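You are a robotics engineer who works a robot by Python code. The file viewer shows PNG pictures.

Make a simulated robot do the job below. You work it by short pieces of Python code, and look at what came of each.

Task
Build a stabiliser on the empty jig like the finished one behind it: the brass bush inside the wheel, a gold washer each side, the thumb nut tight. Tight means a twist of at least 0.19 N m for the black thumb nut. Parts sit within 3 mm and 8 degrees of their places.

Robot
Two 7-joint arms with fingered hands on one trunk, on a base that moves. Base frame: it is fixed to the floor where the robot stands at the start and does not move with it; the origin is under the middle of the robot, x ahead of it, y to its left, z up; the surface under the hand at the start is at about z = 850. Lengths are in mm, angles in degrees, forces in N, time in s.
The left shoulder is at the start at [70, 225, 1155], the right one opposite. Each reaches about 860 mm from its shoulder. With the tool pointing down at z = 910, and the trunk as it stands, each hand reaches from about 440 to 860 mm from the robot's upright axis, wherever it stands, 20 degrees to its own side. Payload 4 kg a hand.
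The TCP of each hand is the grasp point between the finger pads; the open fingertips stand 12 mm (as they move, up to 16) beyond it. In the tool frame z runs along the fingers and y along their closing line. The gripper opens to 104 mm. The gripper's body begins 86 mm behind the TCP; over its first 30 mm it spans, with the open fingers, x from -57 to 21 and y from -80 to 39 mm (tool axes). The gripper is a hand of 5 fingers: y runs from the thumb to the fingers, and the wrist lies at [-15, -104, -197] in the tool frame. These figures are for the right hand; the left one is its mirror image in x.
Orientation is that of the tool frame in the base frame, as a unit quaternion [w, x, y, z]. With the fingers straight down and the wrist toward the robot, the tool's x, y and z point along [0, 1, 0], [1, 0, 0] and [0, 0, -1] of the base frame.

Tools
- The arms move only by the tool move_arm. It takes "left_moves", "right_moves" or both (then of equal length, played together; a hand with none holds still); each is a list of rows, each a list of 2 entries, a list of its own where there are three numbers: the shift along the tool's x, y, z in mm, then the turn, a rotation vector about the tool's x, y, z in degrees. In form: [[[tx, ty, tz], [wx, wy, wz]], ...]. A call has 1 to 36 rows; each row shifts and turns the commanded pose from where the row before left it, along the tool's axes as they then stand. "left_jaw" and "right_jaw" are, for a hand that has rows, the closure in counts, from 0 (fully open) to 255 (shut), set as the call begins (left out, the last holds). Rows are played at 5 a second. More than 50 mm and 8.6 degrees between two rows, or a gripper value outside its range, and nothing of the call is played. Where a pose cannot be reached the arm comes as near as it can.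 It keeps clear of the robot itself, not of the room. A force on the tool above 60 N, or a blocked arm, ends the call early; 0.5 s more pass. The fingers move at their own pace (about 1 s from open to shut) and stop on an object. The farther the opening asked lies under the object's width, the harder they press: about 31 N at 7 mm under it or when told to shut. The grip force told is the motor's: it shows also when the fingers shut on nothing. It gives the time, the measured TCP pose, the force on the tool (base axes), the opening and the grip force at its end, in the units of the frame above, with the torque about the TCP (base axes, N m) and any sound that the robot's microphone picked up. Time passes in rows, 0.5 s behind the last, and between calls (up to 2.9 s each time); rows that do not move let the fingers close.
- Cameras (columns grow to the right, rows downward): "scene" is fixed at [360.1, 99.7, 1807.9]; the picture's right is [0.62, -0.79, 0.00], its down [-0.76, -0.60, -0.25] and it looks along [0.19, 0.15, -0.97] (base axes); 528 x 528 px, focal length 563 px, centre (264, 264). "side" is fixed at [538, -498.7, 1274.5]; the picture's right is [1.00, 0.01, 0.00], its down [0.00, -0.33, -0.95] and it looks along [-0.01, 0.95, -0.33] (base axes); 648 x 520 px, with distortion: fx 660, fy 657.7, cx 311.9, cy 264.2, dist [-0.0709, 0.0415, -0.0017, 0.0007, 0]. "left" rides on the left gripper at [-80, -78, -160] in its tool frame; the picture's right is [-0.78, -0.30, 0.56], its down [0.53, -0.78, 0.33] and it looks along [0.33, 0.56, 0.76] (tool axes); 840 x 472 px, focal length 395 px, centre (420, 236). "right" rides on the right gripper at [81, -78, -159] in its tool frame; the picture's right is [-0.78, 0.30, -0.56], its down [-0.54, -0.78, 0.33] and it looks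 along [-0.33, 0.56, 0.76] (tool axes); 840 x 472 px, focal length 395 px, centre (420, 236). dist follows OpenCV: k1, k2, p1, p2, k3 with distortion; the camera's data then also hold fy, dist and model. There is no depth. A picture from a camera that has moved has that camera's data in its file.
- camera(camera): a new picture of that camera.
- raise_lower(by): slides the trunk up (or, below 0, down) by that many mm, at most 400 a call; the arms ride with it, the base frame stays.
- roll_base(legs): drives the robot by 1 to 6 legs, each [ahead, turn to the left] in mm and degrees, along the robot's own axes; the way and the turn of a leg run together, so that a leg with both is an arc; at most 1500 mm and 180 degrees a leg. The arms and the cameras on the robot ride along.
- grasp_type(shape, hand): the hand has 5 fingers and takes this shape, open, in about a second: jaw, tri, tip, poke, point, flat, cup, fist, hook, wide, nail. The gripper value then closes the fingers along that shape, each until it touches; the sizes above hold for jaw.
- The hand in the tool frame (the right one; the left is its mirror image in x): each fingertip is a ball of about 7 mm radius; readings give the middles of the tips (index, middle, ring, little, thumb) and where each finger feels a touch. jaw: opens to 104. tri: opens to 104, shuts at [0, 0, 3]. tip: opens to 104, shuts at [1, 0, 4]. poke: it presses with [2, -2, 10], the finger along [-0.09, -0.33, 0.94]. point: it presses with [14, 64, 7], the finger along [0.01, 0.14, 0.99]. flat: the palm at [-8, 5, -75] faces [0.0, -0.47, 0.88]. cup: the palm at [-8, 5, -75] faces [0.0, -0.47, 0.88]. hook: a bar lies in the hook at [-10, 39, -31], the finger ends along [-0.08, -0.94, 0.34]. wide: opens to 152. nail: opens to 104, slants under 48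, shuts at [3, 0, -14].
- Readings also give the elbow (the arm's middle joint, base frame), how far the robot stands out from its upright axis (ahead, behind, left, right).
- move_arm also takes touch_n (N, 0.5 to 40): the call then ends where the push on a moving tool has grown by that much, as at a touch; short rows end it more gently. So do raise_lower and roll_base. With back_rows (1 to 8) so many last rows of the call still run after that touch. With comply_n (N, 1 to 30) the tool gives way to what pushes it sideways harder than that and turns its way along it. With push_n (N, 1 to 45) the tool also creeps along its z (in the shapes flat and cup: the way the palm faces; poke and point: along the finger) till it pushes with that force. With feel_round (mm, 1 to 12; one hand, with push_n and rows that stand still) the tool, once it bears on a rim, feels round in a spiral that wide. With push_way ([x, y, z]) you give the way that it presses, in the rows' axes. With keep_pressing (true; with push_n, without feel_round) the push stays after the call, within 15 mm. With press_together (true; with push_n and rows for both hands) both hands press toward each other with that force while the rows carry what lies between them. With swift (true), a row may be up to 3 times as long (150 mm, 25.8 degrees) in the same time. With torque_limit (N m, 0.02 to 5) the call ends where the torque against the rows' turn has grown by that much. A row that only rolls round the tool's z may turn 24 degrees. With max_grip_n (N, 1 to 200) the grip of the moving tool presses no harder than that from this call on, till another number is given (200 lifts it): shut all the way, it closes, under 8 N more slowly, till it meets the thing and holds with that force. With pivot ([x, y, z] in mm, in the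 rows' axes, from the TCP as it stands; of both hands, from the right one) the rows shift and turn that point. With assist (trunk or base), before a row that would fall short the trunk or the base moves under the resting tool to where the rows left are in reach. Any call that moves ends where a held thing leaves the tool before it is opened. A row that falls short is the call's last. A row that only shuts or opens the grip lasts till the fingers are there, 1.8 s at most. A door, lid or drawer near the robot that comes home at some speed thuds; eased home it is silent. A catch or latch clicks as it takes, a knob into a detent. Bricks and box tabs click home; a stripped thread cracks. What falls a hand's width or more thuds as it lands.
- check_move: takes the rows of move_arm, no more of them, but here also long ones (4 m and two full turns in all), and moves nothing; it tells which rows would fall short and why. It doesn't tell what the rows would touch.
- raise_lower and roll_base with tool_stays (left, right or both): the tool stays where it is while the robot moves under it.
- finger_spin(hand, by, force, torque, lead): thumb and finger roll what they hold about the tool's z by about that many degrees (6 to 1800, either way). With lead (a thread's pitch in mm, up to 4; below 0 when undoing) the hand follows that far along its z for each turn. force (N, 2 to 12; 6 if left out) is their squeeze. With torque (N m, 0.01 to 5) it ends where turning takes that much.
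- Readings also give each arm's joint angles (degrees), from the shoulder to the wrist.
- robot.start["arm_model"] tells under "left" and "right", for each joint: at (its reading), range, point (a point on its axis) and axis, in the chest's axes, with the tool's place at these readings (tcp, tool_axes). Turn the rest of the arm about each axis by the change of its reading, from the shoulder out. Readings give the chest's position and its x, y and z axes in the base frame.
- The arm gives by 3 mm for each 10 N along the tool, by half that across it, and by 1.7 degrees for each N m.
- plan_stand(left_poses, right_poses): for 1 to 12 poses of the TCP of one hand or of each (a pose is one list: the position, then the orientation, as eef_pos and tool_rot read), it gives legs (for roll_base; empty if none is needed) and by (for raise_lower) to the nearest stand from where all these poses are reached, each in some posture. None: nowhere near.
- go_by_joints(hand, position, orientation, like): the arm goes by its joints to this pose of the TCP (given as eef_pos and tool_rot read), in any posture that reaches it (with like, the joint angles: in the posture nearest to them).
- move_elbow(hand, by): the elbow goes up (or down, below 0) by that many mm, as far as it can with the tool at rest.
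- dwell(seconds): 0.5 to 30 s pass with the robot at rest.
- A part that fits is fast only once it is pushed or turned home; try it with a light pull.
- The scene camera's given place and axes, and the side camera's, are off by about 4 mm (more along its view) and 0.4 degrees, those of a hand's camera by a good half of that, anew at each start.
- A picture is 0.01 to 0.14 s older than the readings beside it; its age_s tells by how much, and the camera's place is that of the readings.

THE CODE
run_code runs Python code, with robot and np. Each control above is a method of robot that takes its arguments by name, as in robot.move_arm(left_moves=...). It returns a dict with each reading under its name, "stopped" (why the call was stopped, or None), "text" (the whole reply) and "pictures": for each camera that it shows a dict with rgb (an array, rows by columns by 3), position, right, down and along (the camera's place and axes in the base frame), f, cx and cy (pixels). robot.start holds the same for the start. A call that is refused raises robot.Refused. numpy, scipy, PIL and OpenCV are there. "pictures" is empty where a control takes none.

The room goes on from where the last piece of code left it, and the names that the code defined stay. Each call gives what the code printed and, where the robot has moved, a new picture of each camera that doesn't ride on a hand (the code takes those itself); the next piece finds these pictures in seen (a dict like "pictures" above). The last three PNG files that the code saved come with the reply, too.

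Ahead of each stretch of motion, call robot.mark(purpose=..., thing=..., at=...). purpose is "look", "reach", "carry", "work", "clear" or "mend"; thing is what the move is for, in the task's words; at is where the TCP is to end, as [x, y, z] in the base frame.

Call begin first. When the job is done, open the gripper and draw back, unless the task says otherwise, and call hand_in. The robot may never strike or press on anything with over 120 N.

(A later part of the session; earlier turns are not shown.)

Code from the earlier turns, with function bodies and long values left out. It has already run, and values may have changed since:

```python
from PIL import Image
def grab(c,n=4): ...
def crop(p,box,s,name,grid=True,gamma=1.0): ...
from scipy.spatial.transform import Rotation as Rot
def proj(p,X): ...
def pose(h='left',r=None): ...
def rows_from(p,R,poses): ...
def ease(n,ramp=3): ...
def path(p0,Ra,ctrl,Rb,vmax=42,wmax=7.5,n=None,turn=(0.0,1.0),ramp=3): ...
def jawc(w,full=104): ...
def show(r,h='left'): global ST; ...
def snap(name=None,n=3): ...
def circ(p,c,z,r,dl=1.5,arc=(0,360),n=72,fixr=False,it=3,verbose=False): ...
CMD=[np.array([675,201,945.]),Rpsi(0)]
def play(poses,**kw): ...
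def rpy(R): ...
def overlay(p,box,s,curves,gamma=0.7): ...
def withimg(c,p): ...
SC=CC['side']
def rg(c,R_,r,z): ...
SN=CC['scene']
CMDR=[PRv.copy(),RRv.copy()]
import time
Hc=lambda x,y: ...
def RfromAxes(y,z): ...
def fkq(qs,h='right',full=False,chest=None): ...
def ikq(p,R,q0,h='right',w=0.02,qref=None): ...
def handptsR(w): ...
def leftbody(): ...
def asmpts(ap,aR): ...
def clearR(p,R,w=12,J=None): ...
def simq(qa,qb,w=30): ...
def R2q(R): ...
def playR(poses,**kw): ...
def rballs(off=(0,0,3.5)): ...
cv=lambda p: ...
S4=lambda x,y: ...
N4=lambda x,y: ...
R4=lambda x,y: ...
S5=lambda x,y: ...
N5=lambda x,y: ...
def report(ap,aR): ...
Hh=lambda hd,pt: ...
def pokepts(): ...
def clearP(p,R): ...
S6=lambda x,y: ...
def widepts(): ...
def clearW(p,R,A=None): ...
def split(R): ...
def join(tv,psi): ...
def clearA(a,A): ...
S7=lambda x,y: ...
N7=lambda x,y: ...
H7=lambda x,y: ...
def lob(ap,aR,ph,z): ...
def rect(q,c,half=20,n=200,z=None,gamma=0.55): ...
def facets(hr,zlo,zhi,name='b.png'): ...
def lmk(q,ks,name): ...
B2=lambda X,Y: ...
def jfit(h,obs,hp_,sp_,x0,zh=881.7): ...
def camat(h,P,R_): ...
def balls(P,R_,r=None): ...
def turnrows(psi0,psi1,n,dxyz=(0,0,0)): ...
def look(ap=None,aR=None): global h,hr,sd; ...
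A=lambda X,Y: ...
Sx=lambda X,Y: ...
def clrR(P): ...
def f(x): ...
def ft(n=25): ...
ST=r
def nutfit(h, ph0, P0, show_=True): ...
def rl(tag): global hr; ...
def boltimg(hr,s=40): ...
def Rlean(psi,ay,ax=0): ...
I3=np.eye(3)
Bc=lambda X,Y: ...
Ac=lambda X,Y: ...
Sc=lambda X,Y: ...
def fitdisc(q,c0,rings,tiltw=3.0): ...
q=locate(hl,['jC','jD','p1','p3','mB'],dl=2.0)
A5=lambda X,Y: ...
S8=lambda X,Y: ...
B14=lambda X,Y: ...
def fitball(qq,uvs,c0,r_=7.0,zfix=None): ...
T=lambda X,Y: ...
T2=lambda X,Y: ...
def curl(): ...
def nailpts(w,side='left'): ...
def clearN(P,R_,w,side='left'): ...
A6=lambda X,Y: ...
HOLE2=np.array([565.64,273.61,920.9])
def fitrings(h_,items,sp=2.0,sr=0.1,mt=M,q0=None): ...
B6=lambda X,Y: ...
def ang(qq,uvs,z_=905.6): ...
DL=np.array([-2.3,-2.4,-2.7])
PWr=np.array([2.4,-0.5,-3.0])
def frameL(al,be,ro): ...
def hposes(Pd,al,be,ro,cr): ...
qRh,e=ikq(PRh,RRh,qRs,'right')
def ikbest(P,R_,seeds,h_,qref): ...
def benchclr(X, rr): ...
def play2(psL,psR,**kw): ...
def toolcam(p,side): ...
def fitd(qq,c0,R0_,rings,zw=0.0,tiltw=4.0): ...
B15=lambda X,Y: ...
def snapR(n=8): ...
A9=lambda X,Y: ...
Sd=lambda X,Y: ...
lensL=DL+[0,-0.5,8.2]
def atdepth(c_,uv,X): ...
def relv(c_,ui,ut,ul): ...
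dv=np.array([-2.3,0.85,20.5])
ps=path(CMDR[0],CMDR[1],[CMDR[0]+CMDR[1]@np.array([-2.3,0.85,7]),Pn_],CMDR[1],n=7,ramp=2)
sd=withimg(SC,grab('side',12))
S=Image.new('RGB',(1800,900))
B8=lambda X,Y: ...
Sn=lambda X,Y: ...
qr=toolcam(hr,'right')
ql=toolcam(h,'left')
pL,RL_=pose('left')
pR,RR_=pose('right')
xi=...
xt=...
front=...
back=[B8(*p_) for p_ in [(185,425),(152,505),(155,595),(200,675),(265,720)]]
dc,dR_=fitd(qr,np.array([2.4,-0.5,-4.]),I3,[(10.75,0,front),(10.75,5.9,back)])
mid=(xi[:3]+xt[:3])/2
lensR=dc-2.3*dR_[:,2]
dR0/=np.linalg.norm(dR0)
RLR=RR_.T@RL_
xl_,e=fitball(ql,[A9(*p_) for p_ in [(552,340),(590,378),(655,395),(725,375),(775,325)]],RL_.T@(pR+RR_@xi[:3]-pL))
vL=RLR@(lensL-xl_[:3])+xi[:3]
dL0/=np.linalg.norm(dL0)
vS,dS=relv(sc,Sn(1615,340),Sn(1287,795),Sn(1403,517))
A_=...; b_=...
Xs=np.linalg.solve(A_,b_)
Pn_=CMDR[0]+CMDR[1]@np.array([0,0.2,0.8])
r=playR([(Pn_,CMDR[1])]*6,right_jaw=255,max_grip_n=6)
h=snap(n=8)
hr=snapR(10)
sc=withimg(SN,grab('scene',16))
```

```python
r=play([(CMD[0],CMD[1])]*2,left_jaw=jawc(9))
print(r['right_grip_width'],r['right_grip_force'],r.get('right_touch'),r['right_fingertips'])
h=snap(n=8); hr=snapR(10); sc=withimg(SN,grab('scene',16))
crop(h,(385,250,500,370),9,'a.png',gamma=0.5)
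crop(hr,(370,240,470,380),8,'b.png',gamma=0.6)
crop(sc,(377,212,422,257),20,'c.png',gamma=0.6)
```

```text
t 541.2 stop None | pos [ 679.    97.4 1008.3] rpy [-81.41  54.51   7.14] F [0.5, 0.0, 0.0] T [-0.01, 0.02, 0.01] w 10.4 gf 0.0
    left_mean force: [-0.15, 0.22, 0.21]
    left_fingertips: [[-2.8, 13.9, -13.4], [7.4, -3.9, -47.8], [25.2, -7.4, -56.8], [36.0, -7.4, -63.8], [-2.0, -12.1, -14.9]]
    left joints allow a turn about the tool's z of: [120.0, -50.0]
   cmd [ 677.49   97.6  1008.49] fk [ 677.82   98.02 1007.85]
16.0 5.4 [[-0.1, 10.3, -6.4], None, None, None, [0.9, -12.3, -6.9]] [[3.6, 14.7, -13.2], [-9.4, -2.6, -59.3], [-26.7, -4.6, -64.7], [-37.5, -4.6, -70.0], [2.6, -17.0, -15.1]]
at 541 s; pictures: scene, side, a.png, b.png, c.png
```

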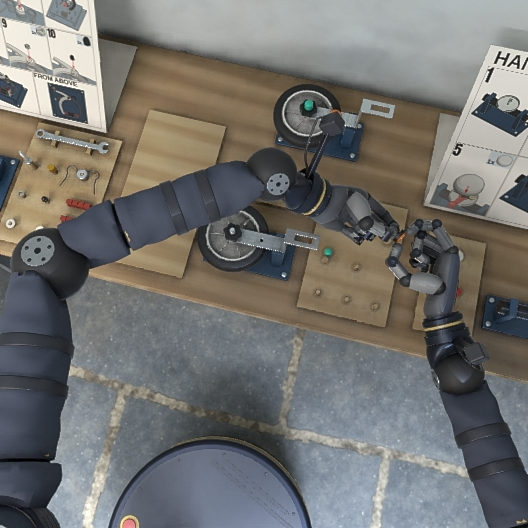

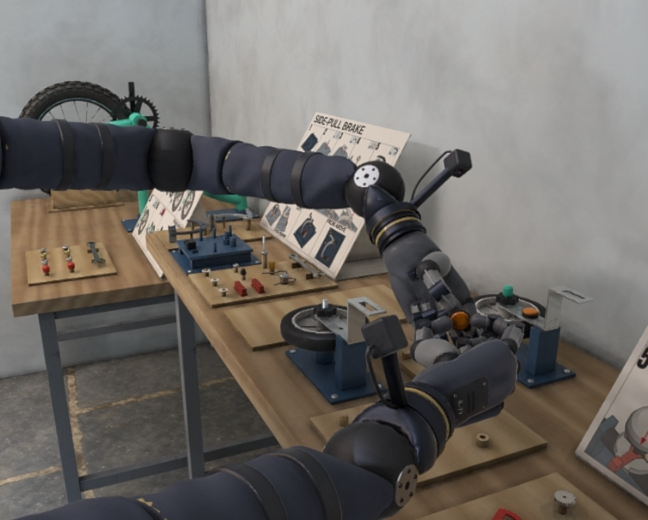

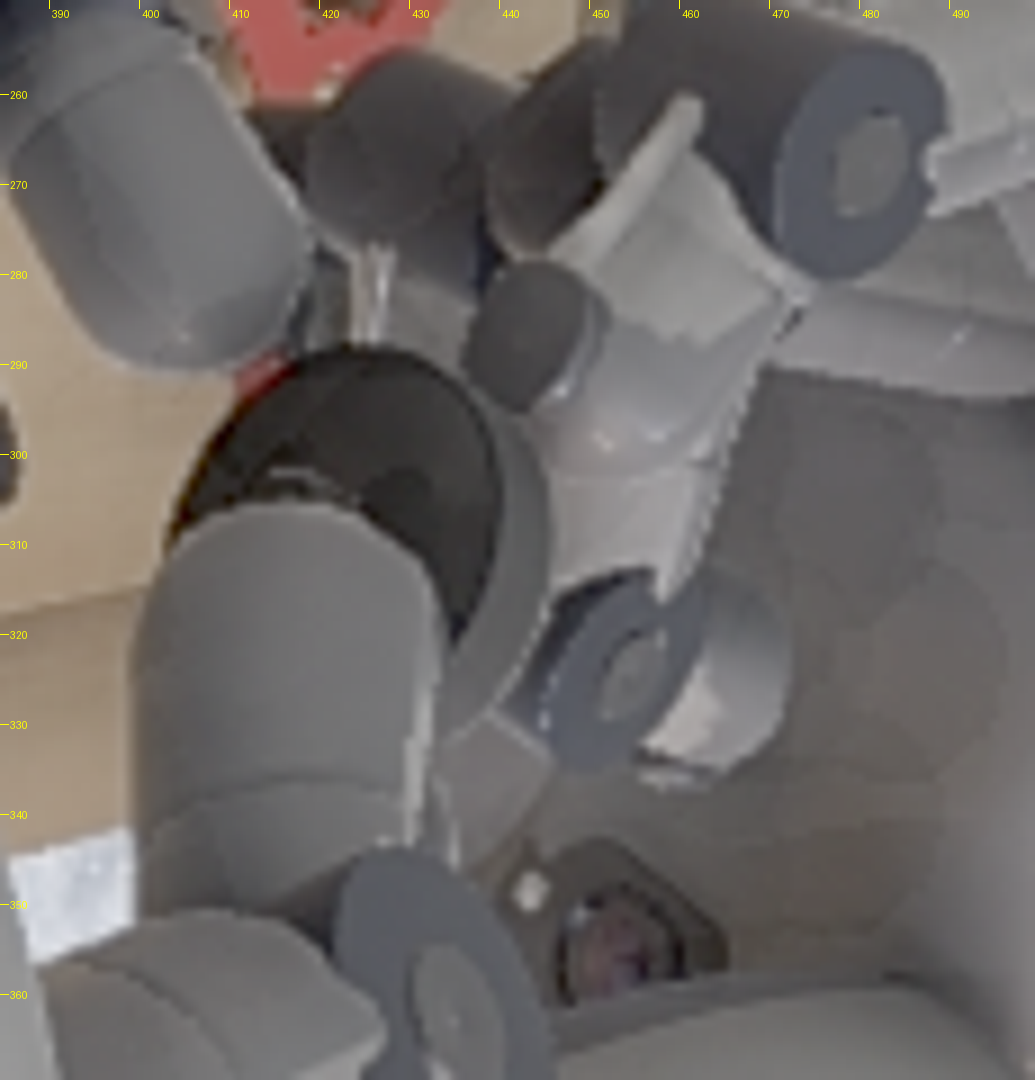

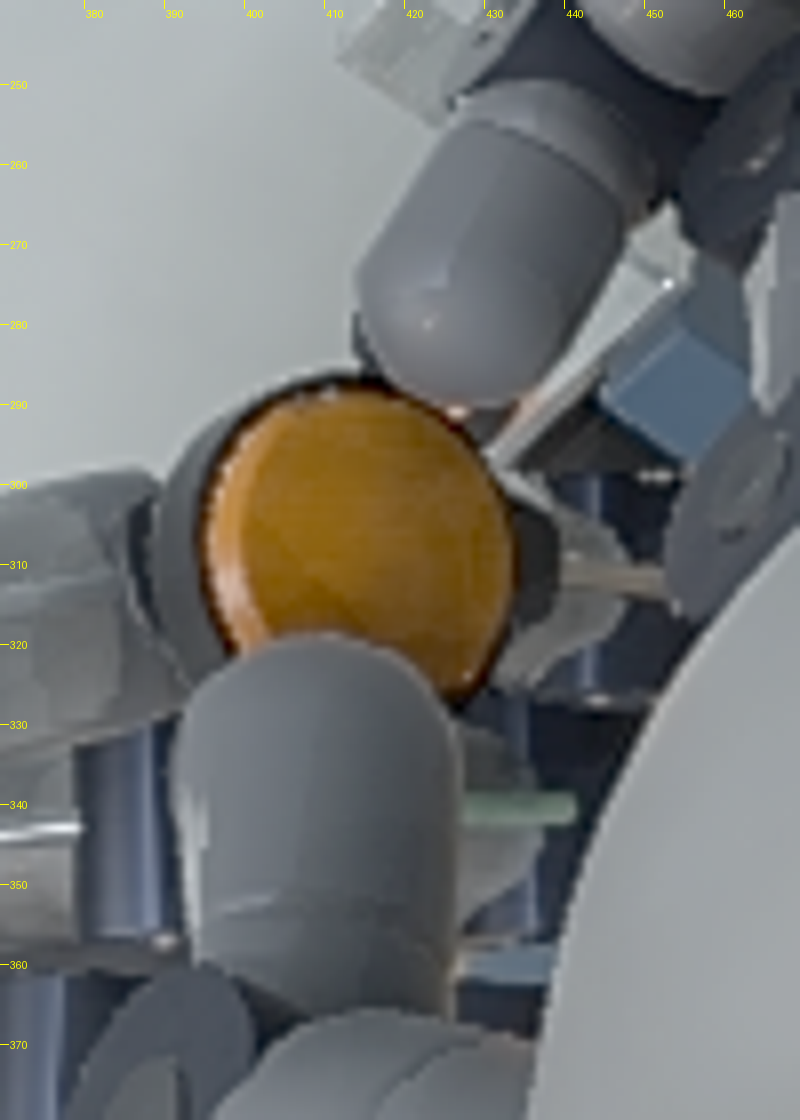

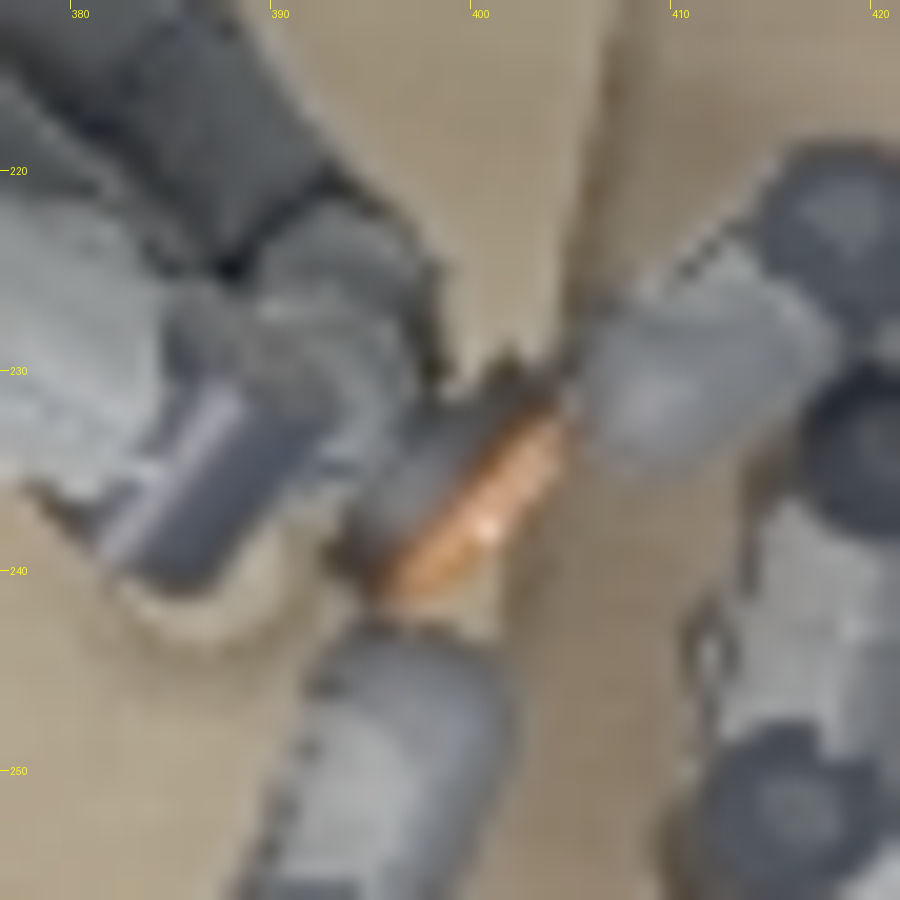

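```python
hr0=hr
r=show(robot.dwell(seconds=1.5),'right'); print(r.get('left_touch'))
hr=snapR(10); h=snap(n=8); sc=withimg(SN,grab('scene',24))
S=Image.new('RGB',(1560,840)); S.paste(crop(hr0,(380,275,445,345),12,'b.png',gamma=0.6),(0,0)); S.paste(crop(hr,(380,275,445,345),12,'b.png',gamma=0.6),(780,0)); S.save('b.png')
def oc_(p):
    a=p['rgb'][270:340,385:445].astype(float); m=np.clip((a[...,0]-a[...,2]-20)/40,0,1); m[:24,38:]=0
    yy,xx=np.mgrid[:70,:60]; return (m*xx).sum()/m.sum(),(m*yy).sum()/m.sum(),m.sum()
print(oc_(hr0),oc_(hr))
crop(sc,(385,222,415,252),30,'c.png',gamma=0.6)
```

```text
t 542.7 stop None | pos [ 679.2  105.1 1012.7] rpy [94.79 -4.96 -0.72] F [0.3, 0.2, -0.1] T [0.02, 0.02, 0.03] w 16.0 gf 6.0
    right_mean force: [0.08, -0.11, -0.15]
    right_fingertips: [[3.6, 14.7, -13.2], [-9.4, -2.6, -59.3], [-26.7, -4.6, -64.7], [-37.5, -4.6, -70.0], [2.6, -17.0, -15.1]]
    right_touch: [[0.1, 9.7, -7.0], -, -, -, [0.5, -12.1, -6.9]]
None
(np.float64(28.592536096573124), np.float64(35.67225100597007), np.float64(950.575)) (np.float64(28.729141318698385), np.float64(35.73737347588599), np.float64(965.7250000000001))
at 543 s; pictures: scene, side, b.png, c.png
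```

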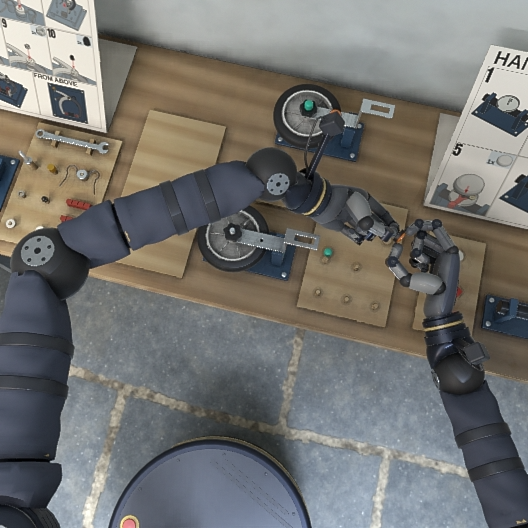

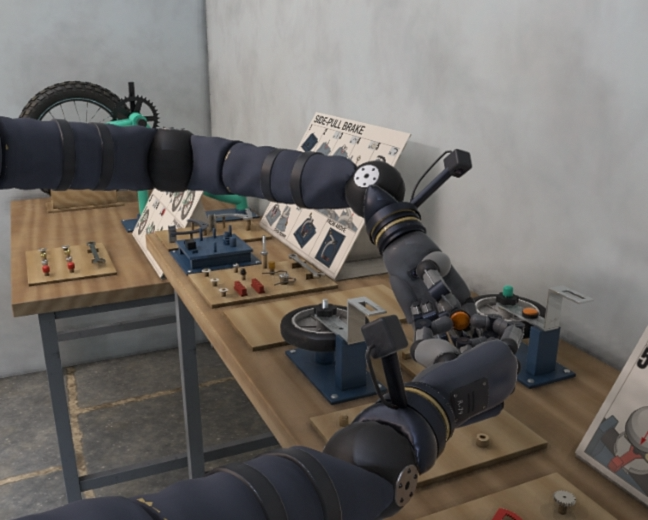

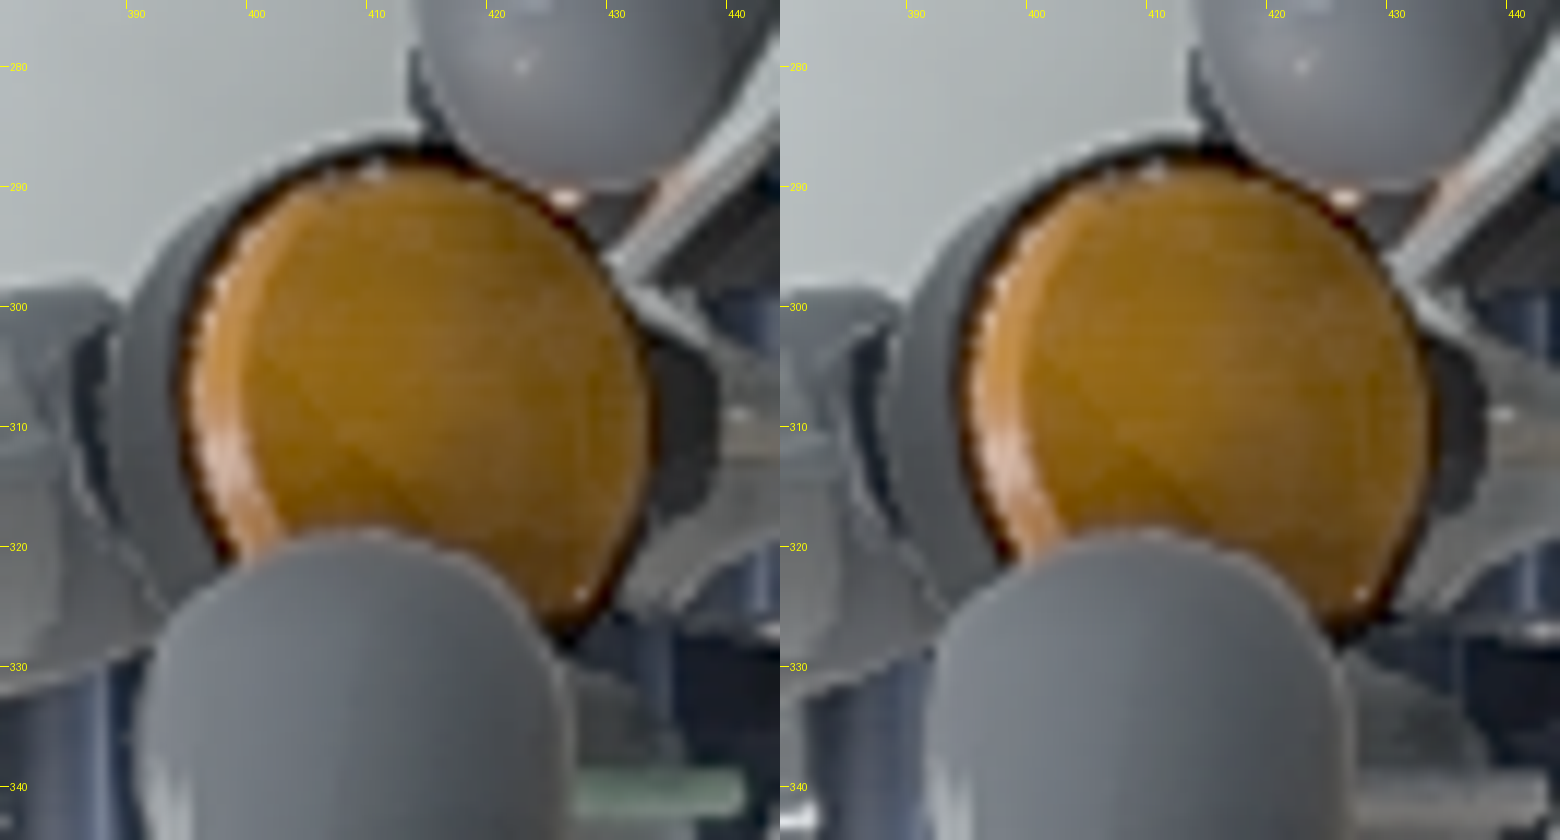

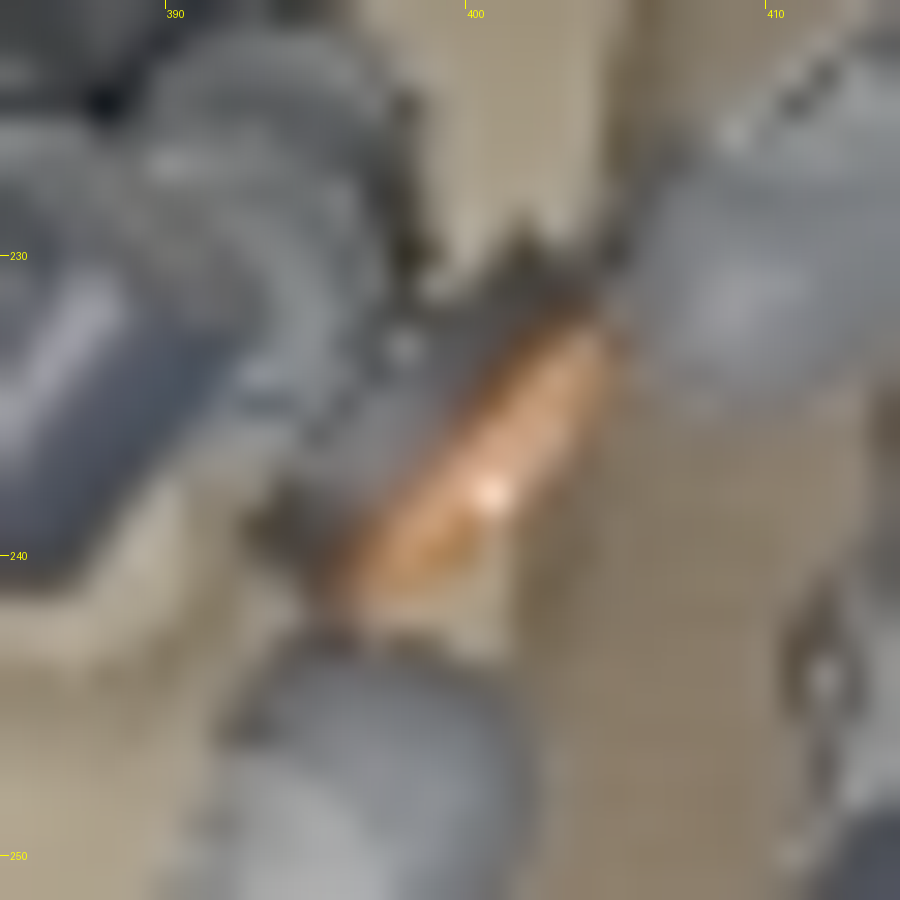

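```python
B12=lambda X,Y: np.array([380+(X-780)/12-.5,275+Y/12-.5]); qr=toolcam(hr,'right')
front=[B12(*p_) for p_ in [(1185,143),(1100,152),(1025,200),(968,290),(948,390),(958,480),(995,565),(1350,640),(1410,570),(1437,480),(1437,380),(1400,290),(1335,212),(1260,162)]]
back=[B12(*p_) for p_ in [(975,208),(915,280),(888,370),(890,470),(915,550),(950,608)]]
lens=[B12(*p_) for p_ in [(1060,225),(1030,300),(1018,380),(1028,470),(1060,545)]]
dc,dR_=fitd(qr,np.array([3.6,-4,-5.]),I3,[(10.75,0,front),(10.75,5.9,back),(9.6,-2.3,lens)],zw=1.0,tiltw=15)
overlay(qr,(380,275,445,345),12,[(rg(dc,dR_,10.75,0),'cyan'),(rg(dc,dR_,10.75,5.9),'blue'),(rg(dc,dR_,9.6,-2.3),'red')],gamma=0.6).save('b.png')
print('pin dir',dR_[:,2],'pin tip',dc+dR_[:,2]*9.4)
HO=np.array([714.9,112.4,865.0])
c,r1,e=circ(q,HO,865,8.5,2.5); print(c,r1,e); c2,r2,e=circ(q,c,865,3.8,1.5); print(c2,r2,e)
u=proj(q,HO).astype(int)
overlay(q,(u[0]-25,u[1]-25,u[0]+25,u[1]+25),16,[(rg(c,I3,r1,0),'cyan'),(rg(c2,I3,r2,0),'red'),(rg(c,I3,r1,-10),'blue')]).save('a.png')
qRn=np.array(ST['right_joint angles'])
for psi in (10,20,30):
    for ax_ in (0,3,6,9):
        R_=Rlean(psi,0,ax_); P=HO-R_@(dc+dR_[:,2]*5.9); x,e=ikq(P,R_,qRh,'right'); print(psi,ax_,np.round(x),round(e,1))
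```

```text
[ 4.62 -5.29 -7.53 -2.68 -3.05] [-2.5 -0.2 -0.2  1.2 -0.  -0.3 -0.7 -1.7 -2.6 -2.6  1.2 -0.7 -1.  -2.3 -0.5  1.2  1.3 -2.2 -1.7 -0.4  0.2  0.4  0.5  0.1  3.2  3.3  1.8  0.4]
pin dir [-0.05  0.05  1.  ] pin tip [ 4.11 -4.85  1.85]
[714.57 112.9  865.  ] 6.9043196573124135 0.06264597018112264
[714.57 112.89 865.  ] 3.2511455687076802 0.07063313676828142
10 0 [  79.  -17.  -87.   24. -123.   52. -140.] 0.0
10 3 [  80.  -23.  -86.   10. -117.   51. -150.] 1.1
10 6 [  80.  -23.  -87.   10. -113.   52. -151.] 5.4
10 9 [  80.  -23.  -87.    9. -111.   53. -152.] 9.9
20 0 [  78.  -15.  -84.   25. -119.   49. -154.] 0.0
20 3 [  79.  -23.  -79.    8. -114.   49. -166.] 1.0
20 6 [  80.  -23.  -78.    7. -114.   50. -166.] 5.8
20 9 [  80.  -23.  -77.    7. -114.   52. -167.] 10.7
30 0 [  78.  -15.  -81.   21. -110.   47. -172.] 0.0
30 3 [  81.  -17.  -99.   18.  -92.   45. -172.] 3.9
30 6 [  82.  -17.  -99.   17.  -91.   47. -172.] 8.3
30 9 [  82.  -18.  -99.   16.  -91.   49. -172.] 13.0
at 543 s; pictures: b.png, a.png
```

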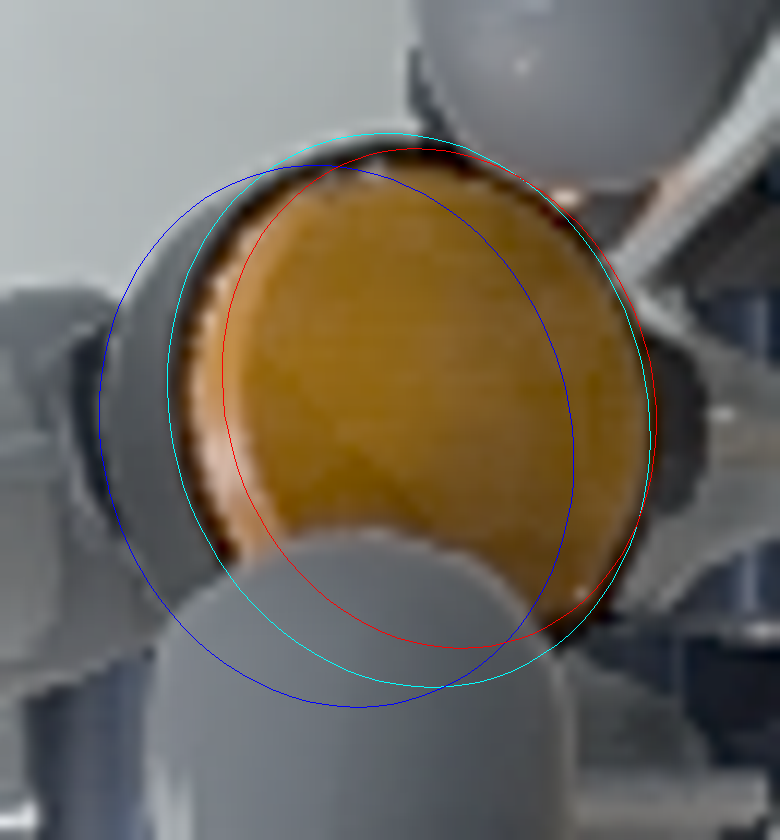

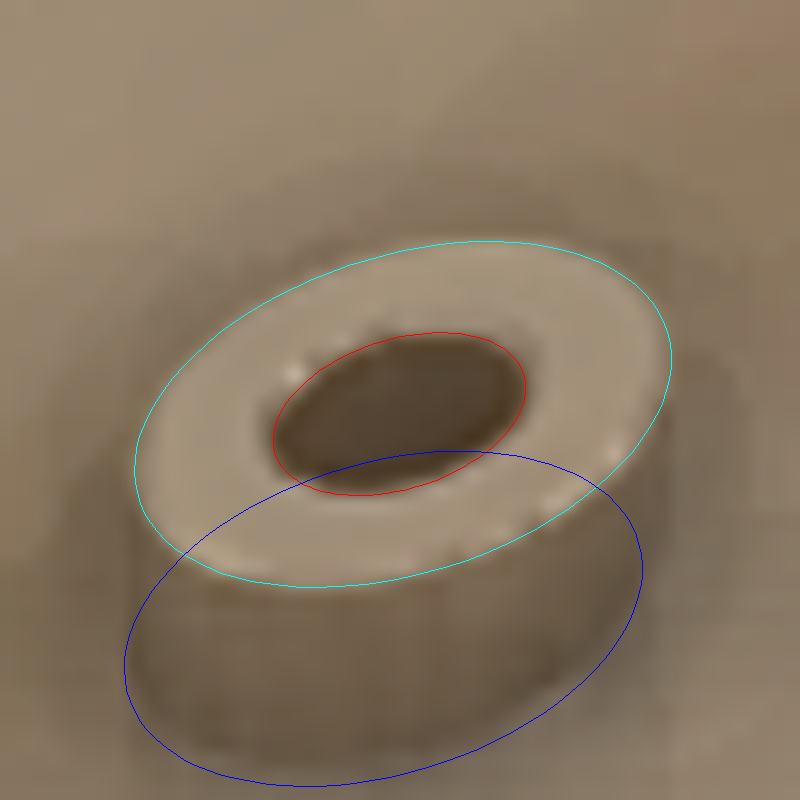

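```python
crop(h,(395,278,455,340),15,'a.png',gamma=0.35)
t0=time.time()
seeds=[[85,-18,-88,50,-115,55,-155],[60,-15,-50,50,-60,60,-150],[100,-18,-120,50,-70,40,-160],[70,-20,-60,50,-150,70,-120],[110,-10,-140,50,-40,40,-150],[90,-20,90,50,60,55,-155],[85,-18,-88,50,60,-55,25]]
for psi in (50,60,70):
  for ay,ax_ in ((0,0),(0,8),(-8,8),(8,8)):
    R_=Rlean(psi,ay,ax_); P=HOLE2+[0,0,5]-R_@PWr; out_=[]
    for s0 in seeds:
        x,e=ikq(P,R_,np.array(s0,float),'right',w=0.005)
        if e<0.5: out_.append(np.round(x).astype(int).tolist())
    c=clearN(P,R_,20,'right'); print(psi,ay,ax_,'upr',c['upr'],'foot',c['foot'],out_[:3])
print(time.time()-t0)
```

```text
50 0 0 upr -3.1 foot 4.8 [[83, -20, -87, 48, -112, 55, -159], [83, -19, -88, 48, -110, 54, -159], [99, -23, -119, 48, -75, 38, -158]]
50 0 8 upr 4.1 foot 4.2 []
50 -8 8 upr 4.3 foot 4.0 []
50 8 8 upr 4.2 foot 4.3 []
60 0 0 upr 3.4 foot 4.8 [[80, -20, -81, 44, 73, -55, 4]]
60 0 8 upr 7.4 foot 3.8 []
60 -8 8 upr 10.8 foot 3.7 []
60 8 8 upr -0.2 foot 3.9 []
70 0 0 upr 2.5 foot 4.8 [[79, -22, -76, 37, 78, -57, -15]]
70 0 8 upr 1.4 foot 3.6 []
70 -8 8 upr 9.0 foot 3.5 []
70 8 8 upr -5.9 foot 3.6 []
8.816255331039429
at 543 s; pictures: a.png
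```

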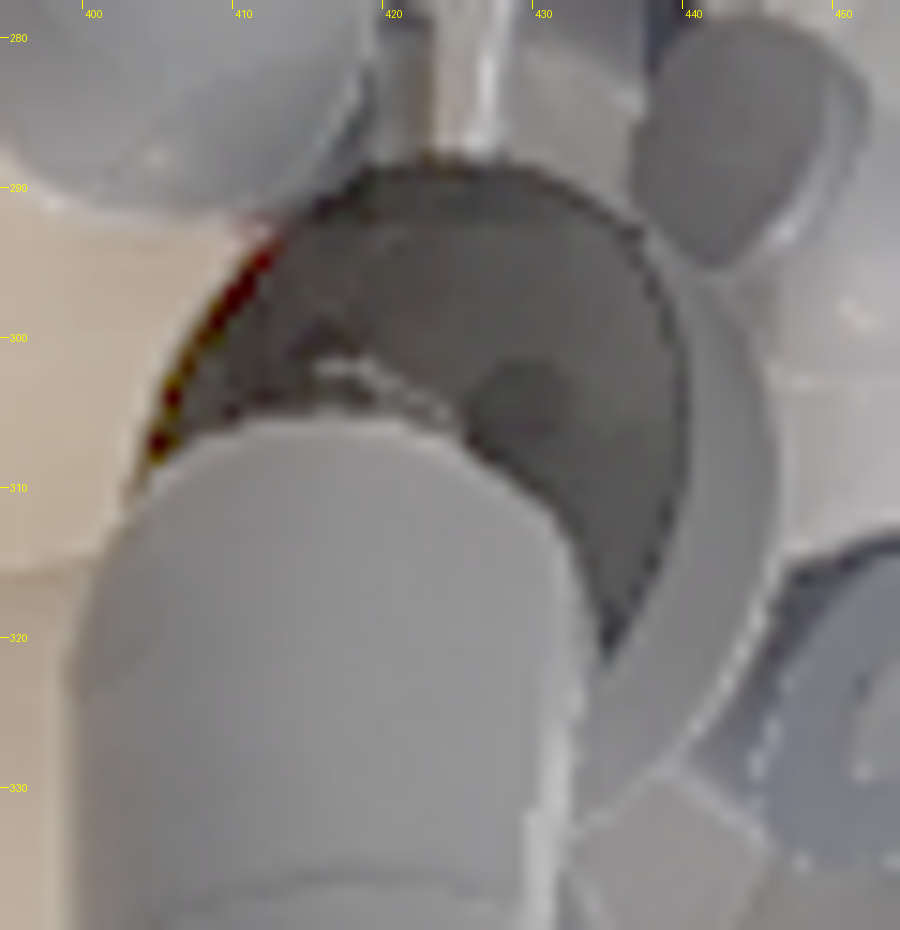

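```python
A15=lambda X,Y: np.array([395+X/15-.5,278+Y/15-.5]); ql=toolcam(h,'left')
backr=[A15(*p_) for p_ in [(132,480),(165,375),(220,285),(300,205),(370,168),(460,158),(560,180),(640,240),(682,330),(692,420),(680,520),(650,600),(612,660)]]
frontr=[A15(*p_) for p_ in [(735,310),(770,400),(778,480),(765,590),(725,690),(660,780),(590,825)]]
dcl,dRl=fitd(ql,DL.copy(),I3,[(10.75,0,backr),(10.75,5.7,frontr)],zw=1.0,tiltw=15)
pL,RL_=pose('left'); pR,RR_=pose('right'); pdir=-(RR_.T@RL_@dRl[:,2]); print('pin dir in right tool',pdir)
pdir=np.array([-0.09,0.13,1.0]); pdir/=np.linalg.norm(pdir)
TIPR=np.array([2.6,-1.2,-4.8])+pdir*9.4    # pin tip in the right tool frame
SPOT=np.array([662,92,855.])
Rs_=Rlean(12,0,0); Rs_=Rot.align_vectors([[0,0,-1.]],[Rs_@pdir])[0].as_matrix()@Rs_; Ps_=SPOT-Rs_@TIPR
print(rpy(Rs_),Ps_,ikq(Ps_,Rs_,qRh,'right'))
N=24
PL0=CMD[0].copy(); PR0_=CMDR[0].copy(); nL=CMD[1][:,2]
RLw=Rlean(25,0,0); PLw=np.array([655,250,1040.])
psL=path(PL0,CMD[1],[PL0-nL*35+[0,0,3],PL0-nL*85+[0,0,32],PLw],RLw,n=N,turn=(0.18,1.0),ramp=4)
psR=path(PR0_,CMDR[1],[PR0_+nL*22,PR0_+nL*32+[-5,0,-30],Ps_+[0,-5,70],Ps_+[0,0,22]],Rs_,n=N,turn=(0.15,0.92),ramp=4)
xl=np.array(ST['left_joint angles']); xr=np.array(ST['right_joint angles']); out_=[]; XL,rL_=nailpts(25); XR,rR_=nailpts(20,'right')
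for (pl,Rl_),(pr_,Rr_) in zip(psL,psR):
    xl,e1=ikq(pl,Rl_,xl,'left'); xr,e2=ikq(pr_,Rr_,xr,'right')
    JL=fkq(xl,'left',True)[2]; JR=fkq(xr,'right',True)[2]
    AL=np.r_[pl+XL@Rl_.T,np.linspace(JL[3],JL[5],8)]; aL=np.r_[rL_,[48]*8]; AR_=np.r_[pr_+XR@Rr_.T,np.linspace(JR[3],JR[5],8)]; aR_=np.r_[rR_,[48]*8]
    dd=(np.linalg.norm(AL[:,None]-AR_[None],axis=2)-aL[:,None]-aR_[None]).min()
    out_.append((min(clearN(pl,Rl_,25).values()),min(clearN(pr_,Rr_,20,'right').values()),round(benchclr(AR_,aR_)),round(dd),round(float(max(e1,e2)),1)))
print(out_); print(np.round(xl),np.round(xr))
print(robot.check_move(left_moves=rows_from(CMD[0],CMD[1],psL+[psL[-1]]),right_moves=rows_from(CMDR[0],CMDR[1],psR+[(Ps_,Rs_)]))['text'])
```

```text
[-2.24 -2.85 -3.21  4.76  2.36] [-0.5  0.3  0.2  0.4  0.3  0.1 -1.1 -1.3  0.6  0.3 -1.4 -0.8 -0.1 -0.1  0.2  1.   0.   1.1  1.4  0.5 -0.5 -2.2 -0.7]
pin dir in right tool [-0.05  0.07  1.  ]
[ 5.14  7.38 12.33] [662.99  90.01 859.27] (array([  77.34,   -1.69,  -85.51,   51.48, -120.8 ,   61.19, -131.96]), np.float64(0.007342418392074957))
[(18.2, 108.4, 64, 7, 0.0), (18.3, 110.8, 63, 11, 0.0), (18.9, 114.4, 62, 19, 0.0), (19.9, 118.9, 60, 31, 0.0), (21.2, 122.6, 56, 43, 0.0), (27.5, 125.2, 61, 55, 0.0), (35.6, 126.3, 66, 66, 0.0), (38.8, 126.5, 69, 77, 0.0), (44.6, 126.1, 67, 87, 0.0), (52.2, 125.2, 66, 97, 0.0), (60.2, 124.3, 65, 107, 0.0), (68.1, 123.3, 64, 117, 0.0), (75.6, 122.5, 63, 127, 0.0), (82.4, 121.8, 62, 135, 0.0), (81.9, 121.5, 61, 137, 0.1), (81.6, 121.5, 57, 118, 7.7), (81.3, 119.8, 50, 98, 17.5), (81.1, 117.3, 43, 79, 26.7), (80.9, 110.3, 36, 62, 0.1), (80.3, 92.8, 28, 49, 0.0), (79.4, 80.9, 22, 44, 0.0), (78.5, 76.5, 17, 44, 0.0), (77.9, 73.8, 14, 44, 0.0), (77.7, 72.8, 13, 44, 0.0)]
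[ 111.   40. -108.   88.   70.  -75.   76.] [  94.   -4. -116.   53.  -91.   48. -127.]
right hand would fall short: row 16, 17, 18, 19, 20, 21 (row 16: joint 3, 5 at its end (1 is at the shoulder); short by 3.0 mm and 5.0 degrees; another posture of the arm reaches the last pose; with assist the robot looks for a place from which the rows are in reach)
left fingertips at the last pose, as now bent (base frame): [[667.0, 252.0, 1053.0], [648.0, 256.0, 1087.0], [638.0, 270.0, 1095.0], [632.0, 279.0, 1102.0], [645.0, 243.0, 1055.0]]
right fingertips at the last pose, as now bent (base frame): [[681.0, 94.0, 874.0], [673.0, 76.0, 921.0], [675.0, 59.0, 926.0], [678.0, 48.0, 930.0], [651.0, 88.0, 880.0]]
at 543 s; pictures: scene, side
```

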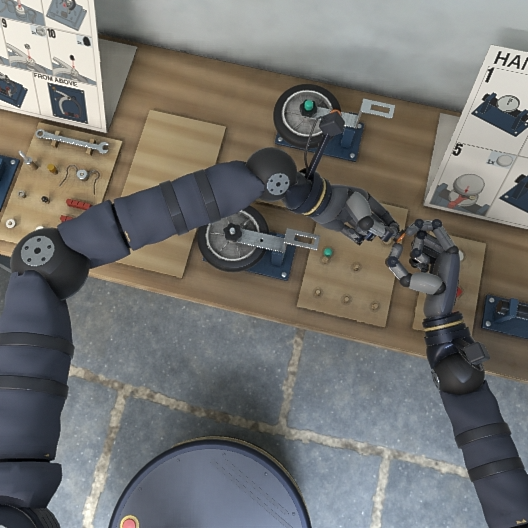

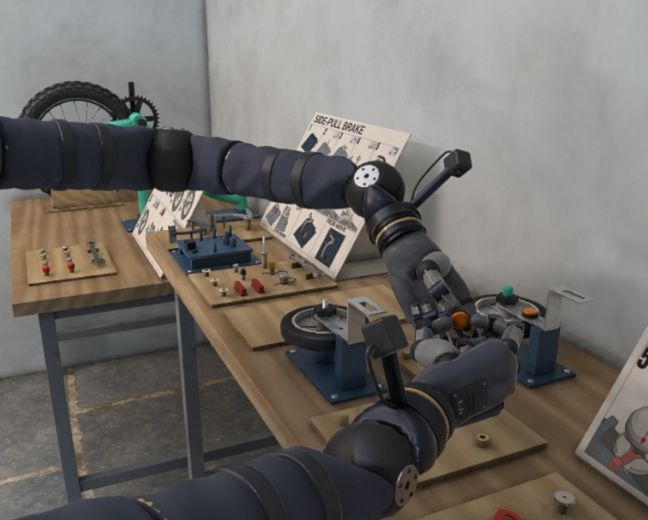

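```python
pdir=np.array([-0.06,0.085,1.0]); pdir/=np.linalg.norm(pdir)
TIPR=np.array([2.6,-1.2,-4.8])+pdir*9.4
Rs_=Rlean(8,0,0); Rs_=Rot.align_vectors([[0,0,-1.]],[Rs_@pdir])[0].as_matrix()@Rs_; Ps_=SPOT-Rs_@TIPR
q0R=np.array(ST['right_joint angles']); q1R,e=ikq(Ps_+[0,0,24],Rs_,np.array([77,-2,-85,51,-120,61,-130.]),'right'); print(q1R,e)
def jpath(qa_,qb_,Pa_,Ra_,Pb_,Rb_,fr_,side):
    a0,b0=fkq(qa_,side); a1,b1=fkq(qb_,side); out=[]
    for t in fr_:
        a_,b_=fkq(qa_+(qb_-qa_)*t,side)
        dr=Rot.from_rotvec((1-t)*Rot.from_matrix(Ra_@b0.T).as_rotvec()+t*Rot.from_matrix(Rb_@b1.T).as_rotvec()).as_matrix()
        out.append((a_+(1-t)*(Pa_-a0)+t*(Pb_-a1),dr@b_))
    return out
fr_=np.r_[0,0,0,ease(N-3,4)]
psR=jpath(q0R,q1R,PR0_,CMDR[1],Ps_+[0,0,24],Rs_,fr_,'right')
# keep the tip from bulging toward the left hand
psR=[(p_+np.array([0,-(p_[1]-(PR0_[1]+(Ps_[1]-PR0_[1])*t))*0.8,0]),R_n) for (p_,R_n),t in zip(psR,fr_)]
PLw=np.array([665,262,1045.])
psL=path(PL0,CMD[1],[PL0-nL*35+[0,0,3],PL0-nL*85+[0,0,32],PLw],RLw,n=N,turn=(0.18,1.0),ramp=3)
xl=np.array(ST['left_joint angles']); xr=q0R.copy(); out_=[]
for (pl,Rl_),(pr_,Rr_) in zip(psL,psR):
    xl,e1=ikq(pl,Rl_,xl,'left'); xr,e2=ikq(pr_,Rr_,xr,'right')
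    JL=fkq(xl,'left',True)[2]; JR=fkq(xr,'right',True)[2]
    AL=np.r_[pl+XL@Rl_.T,np.linspace(JL[3],JL[5],8)]; aL=np.r_[rL_,[48]*8]; AR_=np.r_[pr_+XR@Rr_.T,np.linspace(JR[3],JR[5],8)]; aR_=np.r_[rR_,[48]*8]
    dd=(np.linalg.norm(AL[:,None]-AR_[None],axis=2)-aL[:,None]-aR_[None]).min()
    print(np.round(pr_),min(clearN(pl,Rl_,25).values()),round(benchclr(AR_,aR_)),round(dd),round(float(max(e1,e2)),1),np.round(xr))
print(robot.check_move(left_moves=rows_from(CMD[0],CMD[1],psL+[psL[-1]]),right_moves=rows_from(CMDR[0],CMDR[1],psR+[(Ps_,Rs_)]))['text'])
```

```text
[  79.85   -1.    -86.78   56.06 -124.43   64.69 -123.76] 0.0026358269331675736
[ 675.  106. 1008.] 18.1 64 7 0.0 [  70.   18.  -92.   67. -109.  -22.  -86.]
[ 675.  106. 1008.] 18.6 64 9 0.0 [  70.   18.  -92.   67. -109.  -22.  -86.]
[ 675.  106. 1008.] 19.2 64 15 0.0 [  70.   18.  -92.   67. -109.  -22.  -86.]
[ 676.  106. 1006.] 20.3 64 21 0.0 [  70.   18.  -92.   67. -109.  -22.  -87.]
[ 677.  107. 1001.] 23.2 63 27 0.0 [  71.   18.  -93.   67. -110.  -20.  -87.]
[678. 108. 994.] 31.6 62 35 0.0 [  71.   18.  -94.   67. -110.  -17.  -88.]
[680. 109. 983.] 36.4 59 46 0.0 [  73.   19.  -94.   67. -110.  -13.  -90.]
[682. 109. 972.] 41.0 56 59 0.0 [  74.   18.  -95.   68. -111.   -9.  -91.]
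[683. 110. 960.] 47.8 54 73 0.0 [  75.   18.  -96.   68. -112.   -5.  -93.]
[684. 110. 949.] 55.9 48 88 0.0 [  76.   18.  -97.   68. -113.   -0.  -94.]
[684. 110. 938.] 64.1 43 102 0.0 [  78.   17.  -99.   67. -113.    4.  -94.]
[684. 109. 928.] 72.0 38 117 0.0 [  80.   16. -101.   67. -114.    8.  -95.]
[684. 108. 919.] 79.7 34 130 0.0 [  82.   15. -103.   67. -113.   11.  -96.]
[683. 107. 910.] 85.2 31 136 0.0 [  84.   13. -105.   66. -112.   15.  -98.]
[683. 106. 902.] 85.7 29 126 0.0 [  85.   12. -107.   66. -111.   19. -100.]
[681. 104. 896.] 86.3 27 117 0.0 [  87.   10. -108.   65. -109.   23. -102.]
[680. 102. 890.] 87.1 23 107 0.0 [  88.    8. -110.   64. -108.   27. -104.]
[677. 100. 886.] 88.1 19 96 0.0 [  90.    6. -111.   63. -106.   32. -107.]
[675.  98. 883.] 88.9 17 86 0.0 [  91.    4. -112.   62. -105.   36. -109.]
[672.  95. 882.] 89.5 15 76 0.0 [  92.    2. -113.   60. -103.   41. -112.]
[668.  93. 882.] 89.8 15 68 0.0 [  93.   -1. -114.   58. -102.   45. -114.]
[666.  91. 882.] 89.8 15 61 0.0 [  93.   -2. -114.   57. -101.   48. -116.]
[664.  90. 883.] 89.8 16 56 0.0 [  94.   -3. -114.   56. -101.   50. -117.]
[663.  90. 883.] 89.7 16 54 0.0 [  94.   -4. -114.   56. -100.   51. -117.]
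every row is in reach
left fingertips at the last pose, as now bent (base frame): [[677.0, 264.0, 1058.0], [658.0, 268.0, 1092.0], [648.0, 282.0, 1100.0], [643.0, 291.0, 1107.0], [655.0, 255.0, 1060.0]]
right fingertips at the last pose, as now bent (base frame): [[681.0, 93.0, 875.0], [669.0, 77.0, 921.0], [670.0, 60.0, 927.0], [672.0, 48.0, 931.0], [650.0, 89.0, 880.0]]
at 543 s; pictures: scene, side
```

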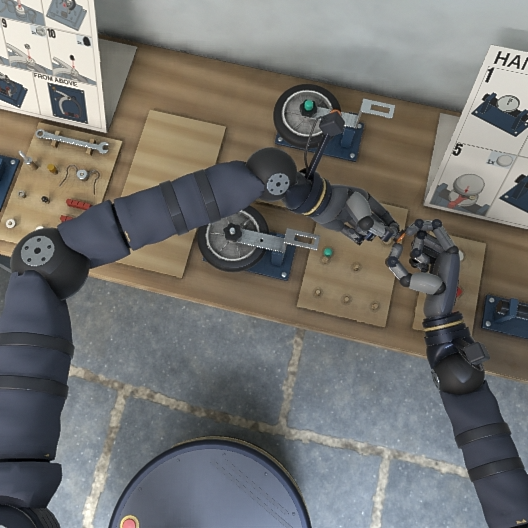

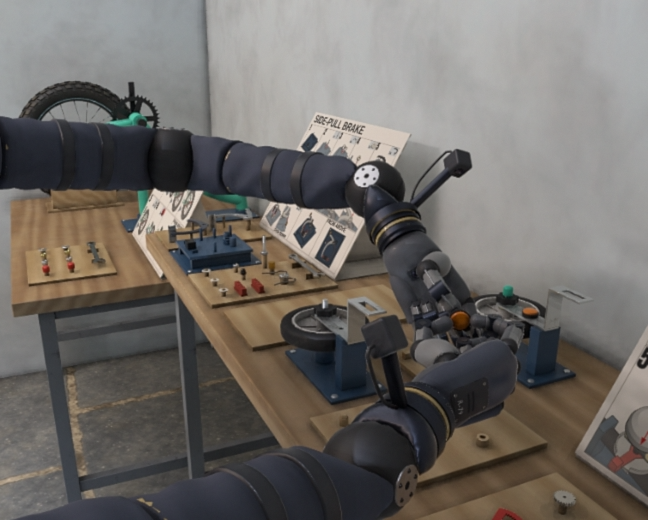

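```python
psR=[(p_+np.array([0,0,14*np.sin(np.pi*t**1.6)]),R_n) for (p_,R_n),t in zip(psR,fr_)]
robot.mark(purpose='mend',thing='orange reflector',at=[float(v) for v in Ps_])
r=play2(psL,psR,left_jaw=jawc(29))
h=snap(n=6); hr=snapR(10); sd=withimg(SC,grab('side',16))
Image.fromarray((255*(hr['rgb']/255.)**0.7).astype(np.uint8)).resize((1680,944),Image.BICUBIC).save('a.png')
u=proj(sd,SPOT+[0,0,20]).astype(int); crop(sd,(u[0]-45,u[1]-40,u[0]+45,u[1]+35),12,'b.png',gamma=0.6)
Image.fromarray((255*(h['rgb']/255.)**0.7).astype(np.uint8)).resize((1680,944),Image.BICUBIC).save('c.png')
```

```text
t 546.2 stop stopped in row 16 (right hand): the held thing left the tool; the commanded pose is now the measured one | pos [ 675.3  193.4 1038.3] rpy [-33.37  30.03  28.67] F [-0.4, -0.6, -0.7] T [0.05, -0.03, 0.01] w 28.9 gf 0.0
    left_fingertips: [[-2.3, 21.9, -14.2], [8.5, -3.6, -47.5], [25.3, -6.7, -54.9], [36.3, -7.3, -62.2], [-3.0, -21.9, -14.8]]
    left joints allow a turn about the tool's z of: [110.0, -60.0]
    right joints allow a turn about the tool's z of: [80.0, 0.0]
    stopped in row 16 (right hand): the held thing left the tool; the commanded pose is now the measured one
t 546.2 stop stopped in row 16 (right hand): the held thing left the tool; the commanded pose is now the measured one | pos [686.8 104.9 928.1] rpy [47.17 -3.6   4.8 ] F [-0.4, 0.5, -0.6] T [0.0, 0.01, 0.01] w 0.1 gf 0.0
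    right_fingertips: [[4.2, 4.8, -13.8], [-8.4, -3.5, -47.1], [-24.3, -7.0, -54.9], [-36.0, -8.0, -61.7], [3.0, -9.8, -14.8]]
    left joints allow a turn about the tool's z of: [110.0, -60.0]
    right joints allow a turn about the tool's z of: [80.0, 0.0]
    stopped in row 16 (right hand): the held thing left the tool; the commanded pose is now the measured one
at 546 s; pictures: scene, side, a.png, b.png, c.png
```

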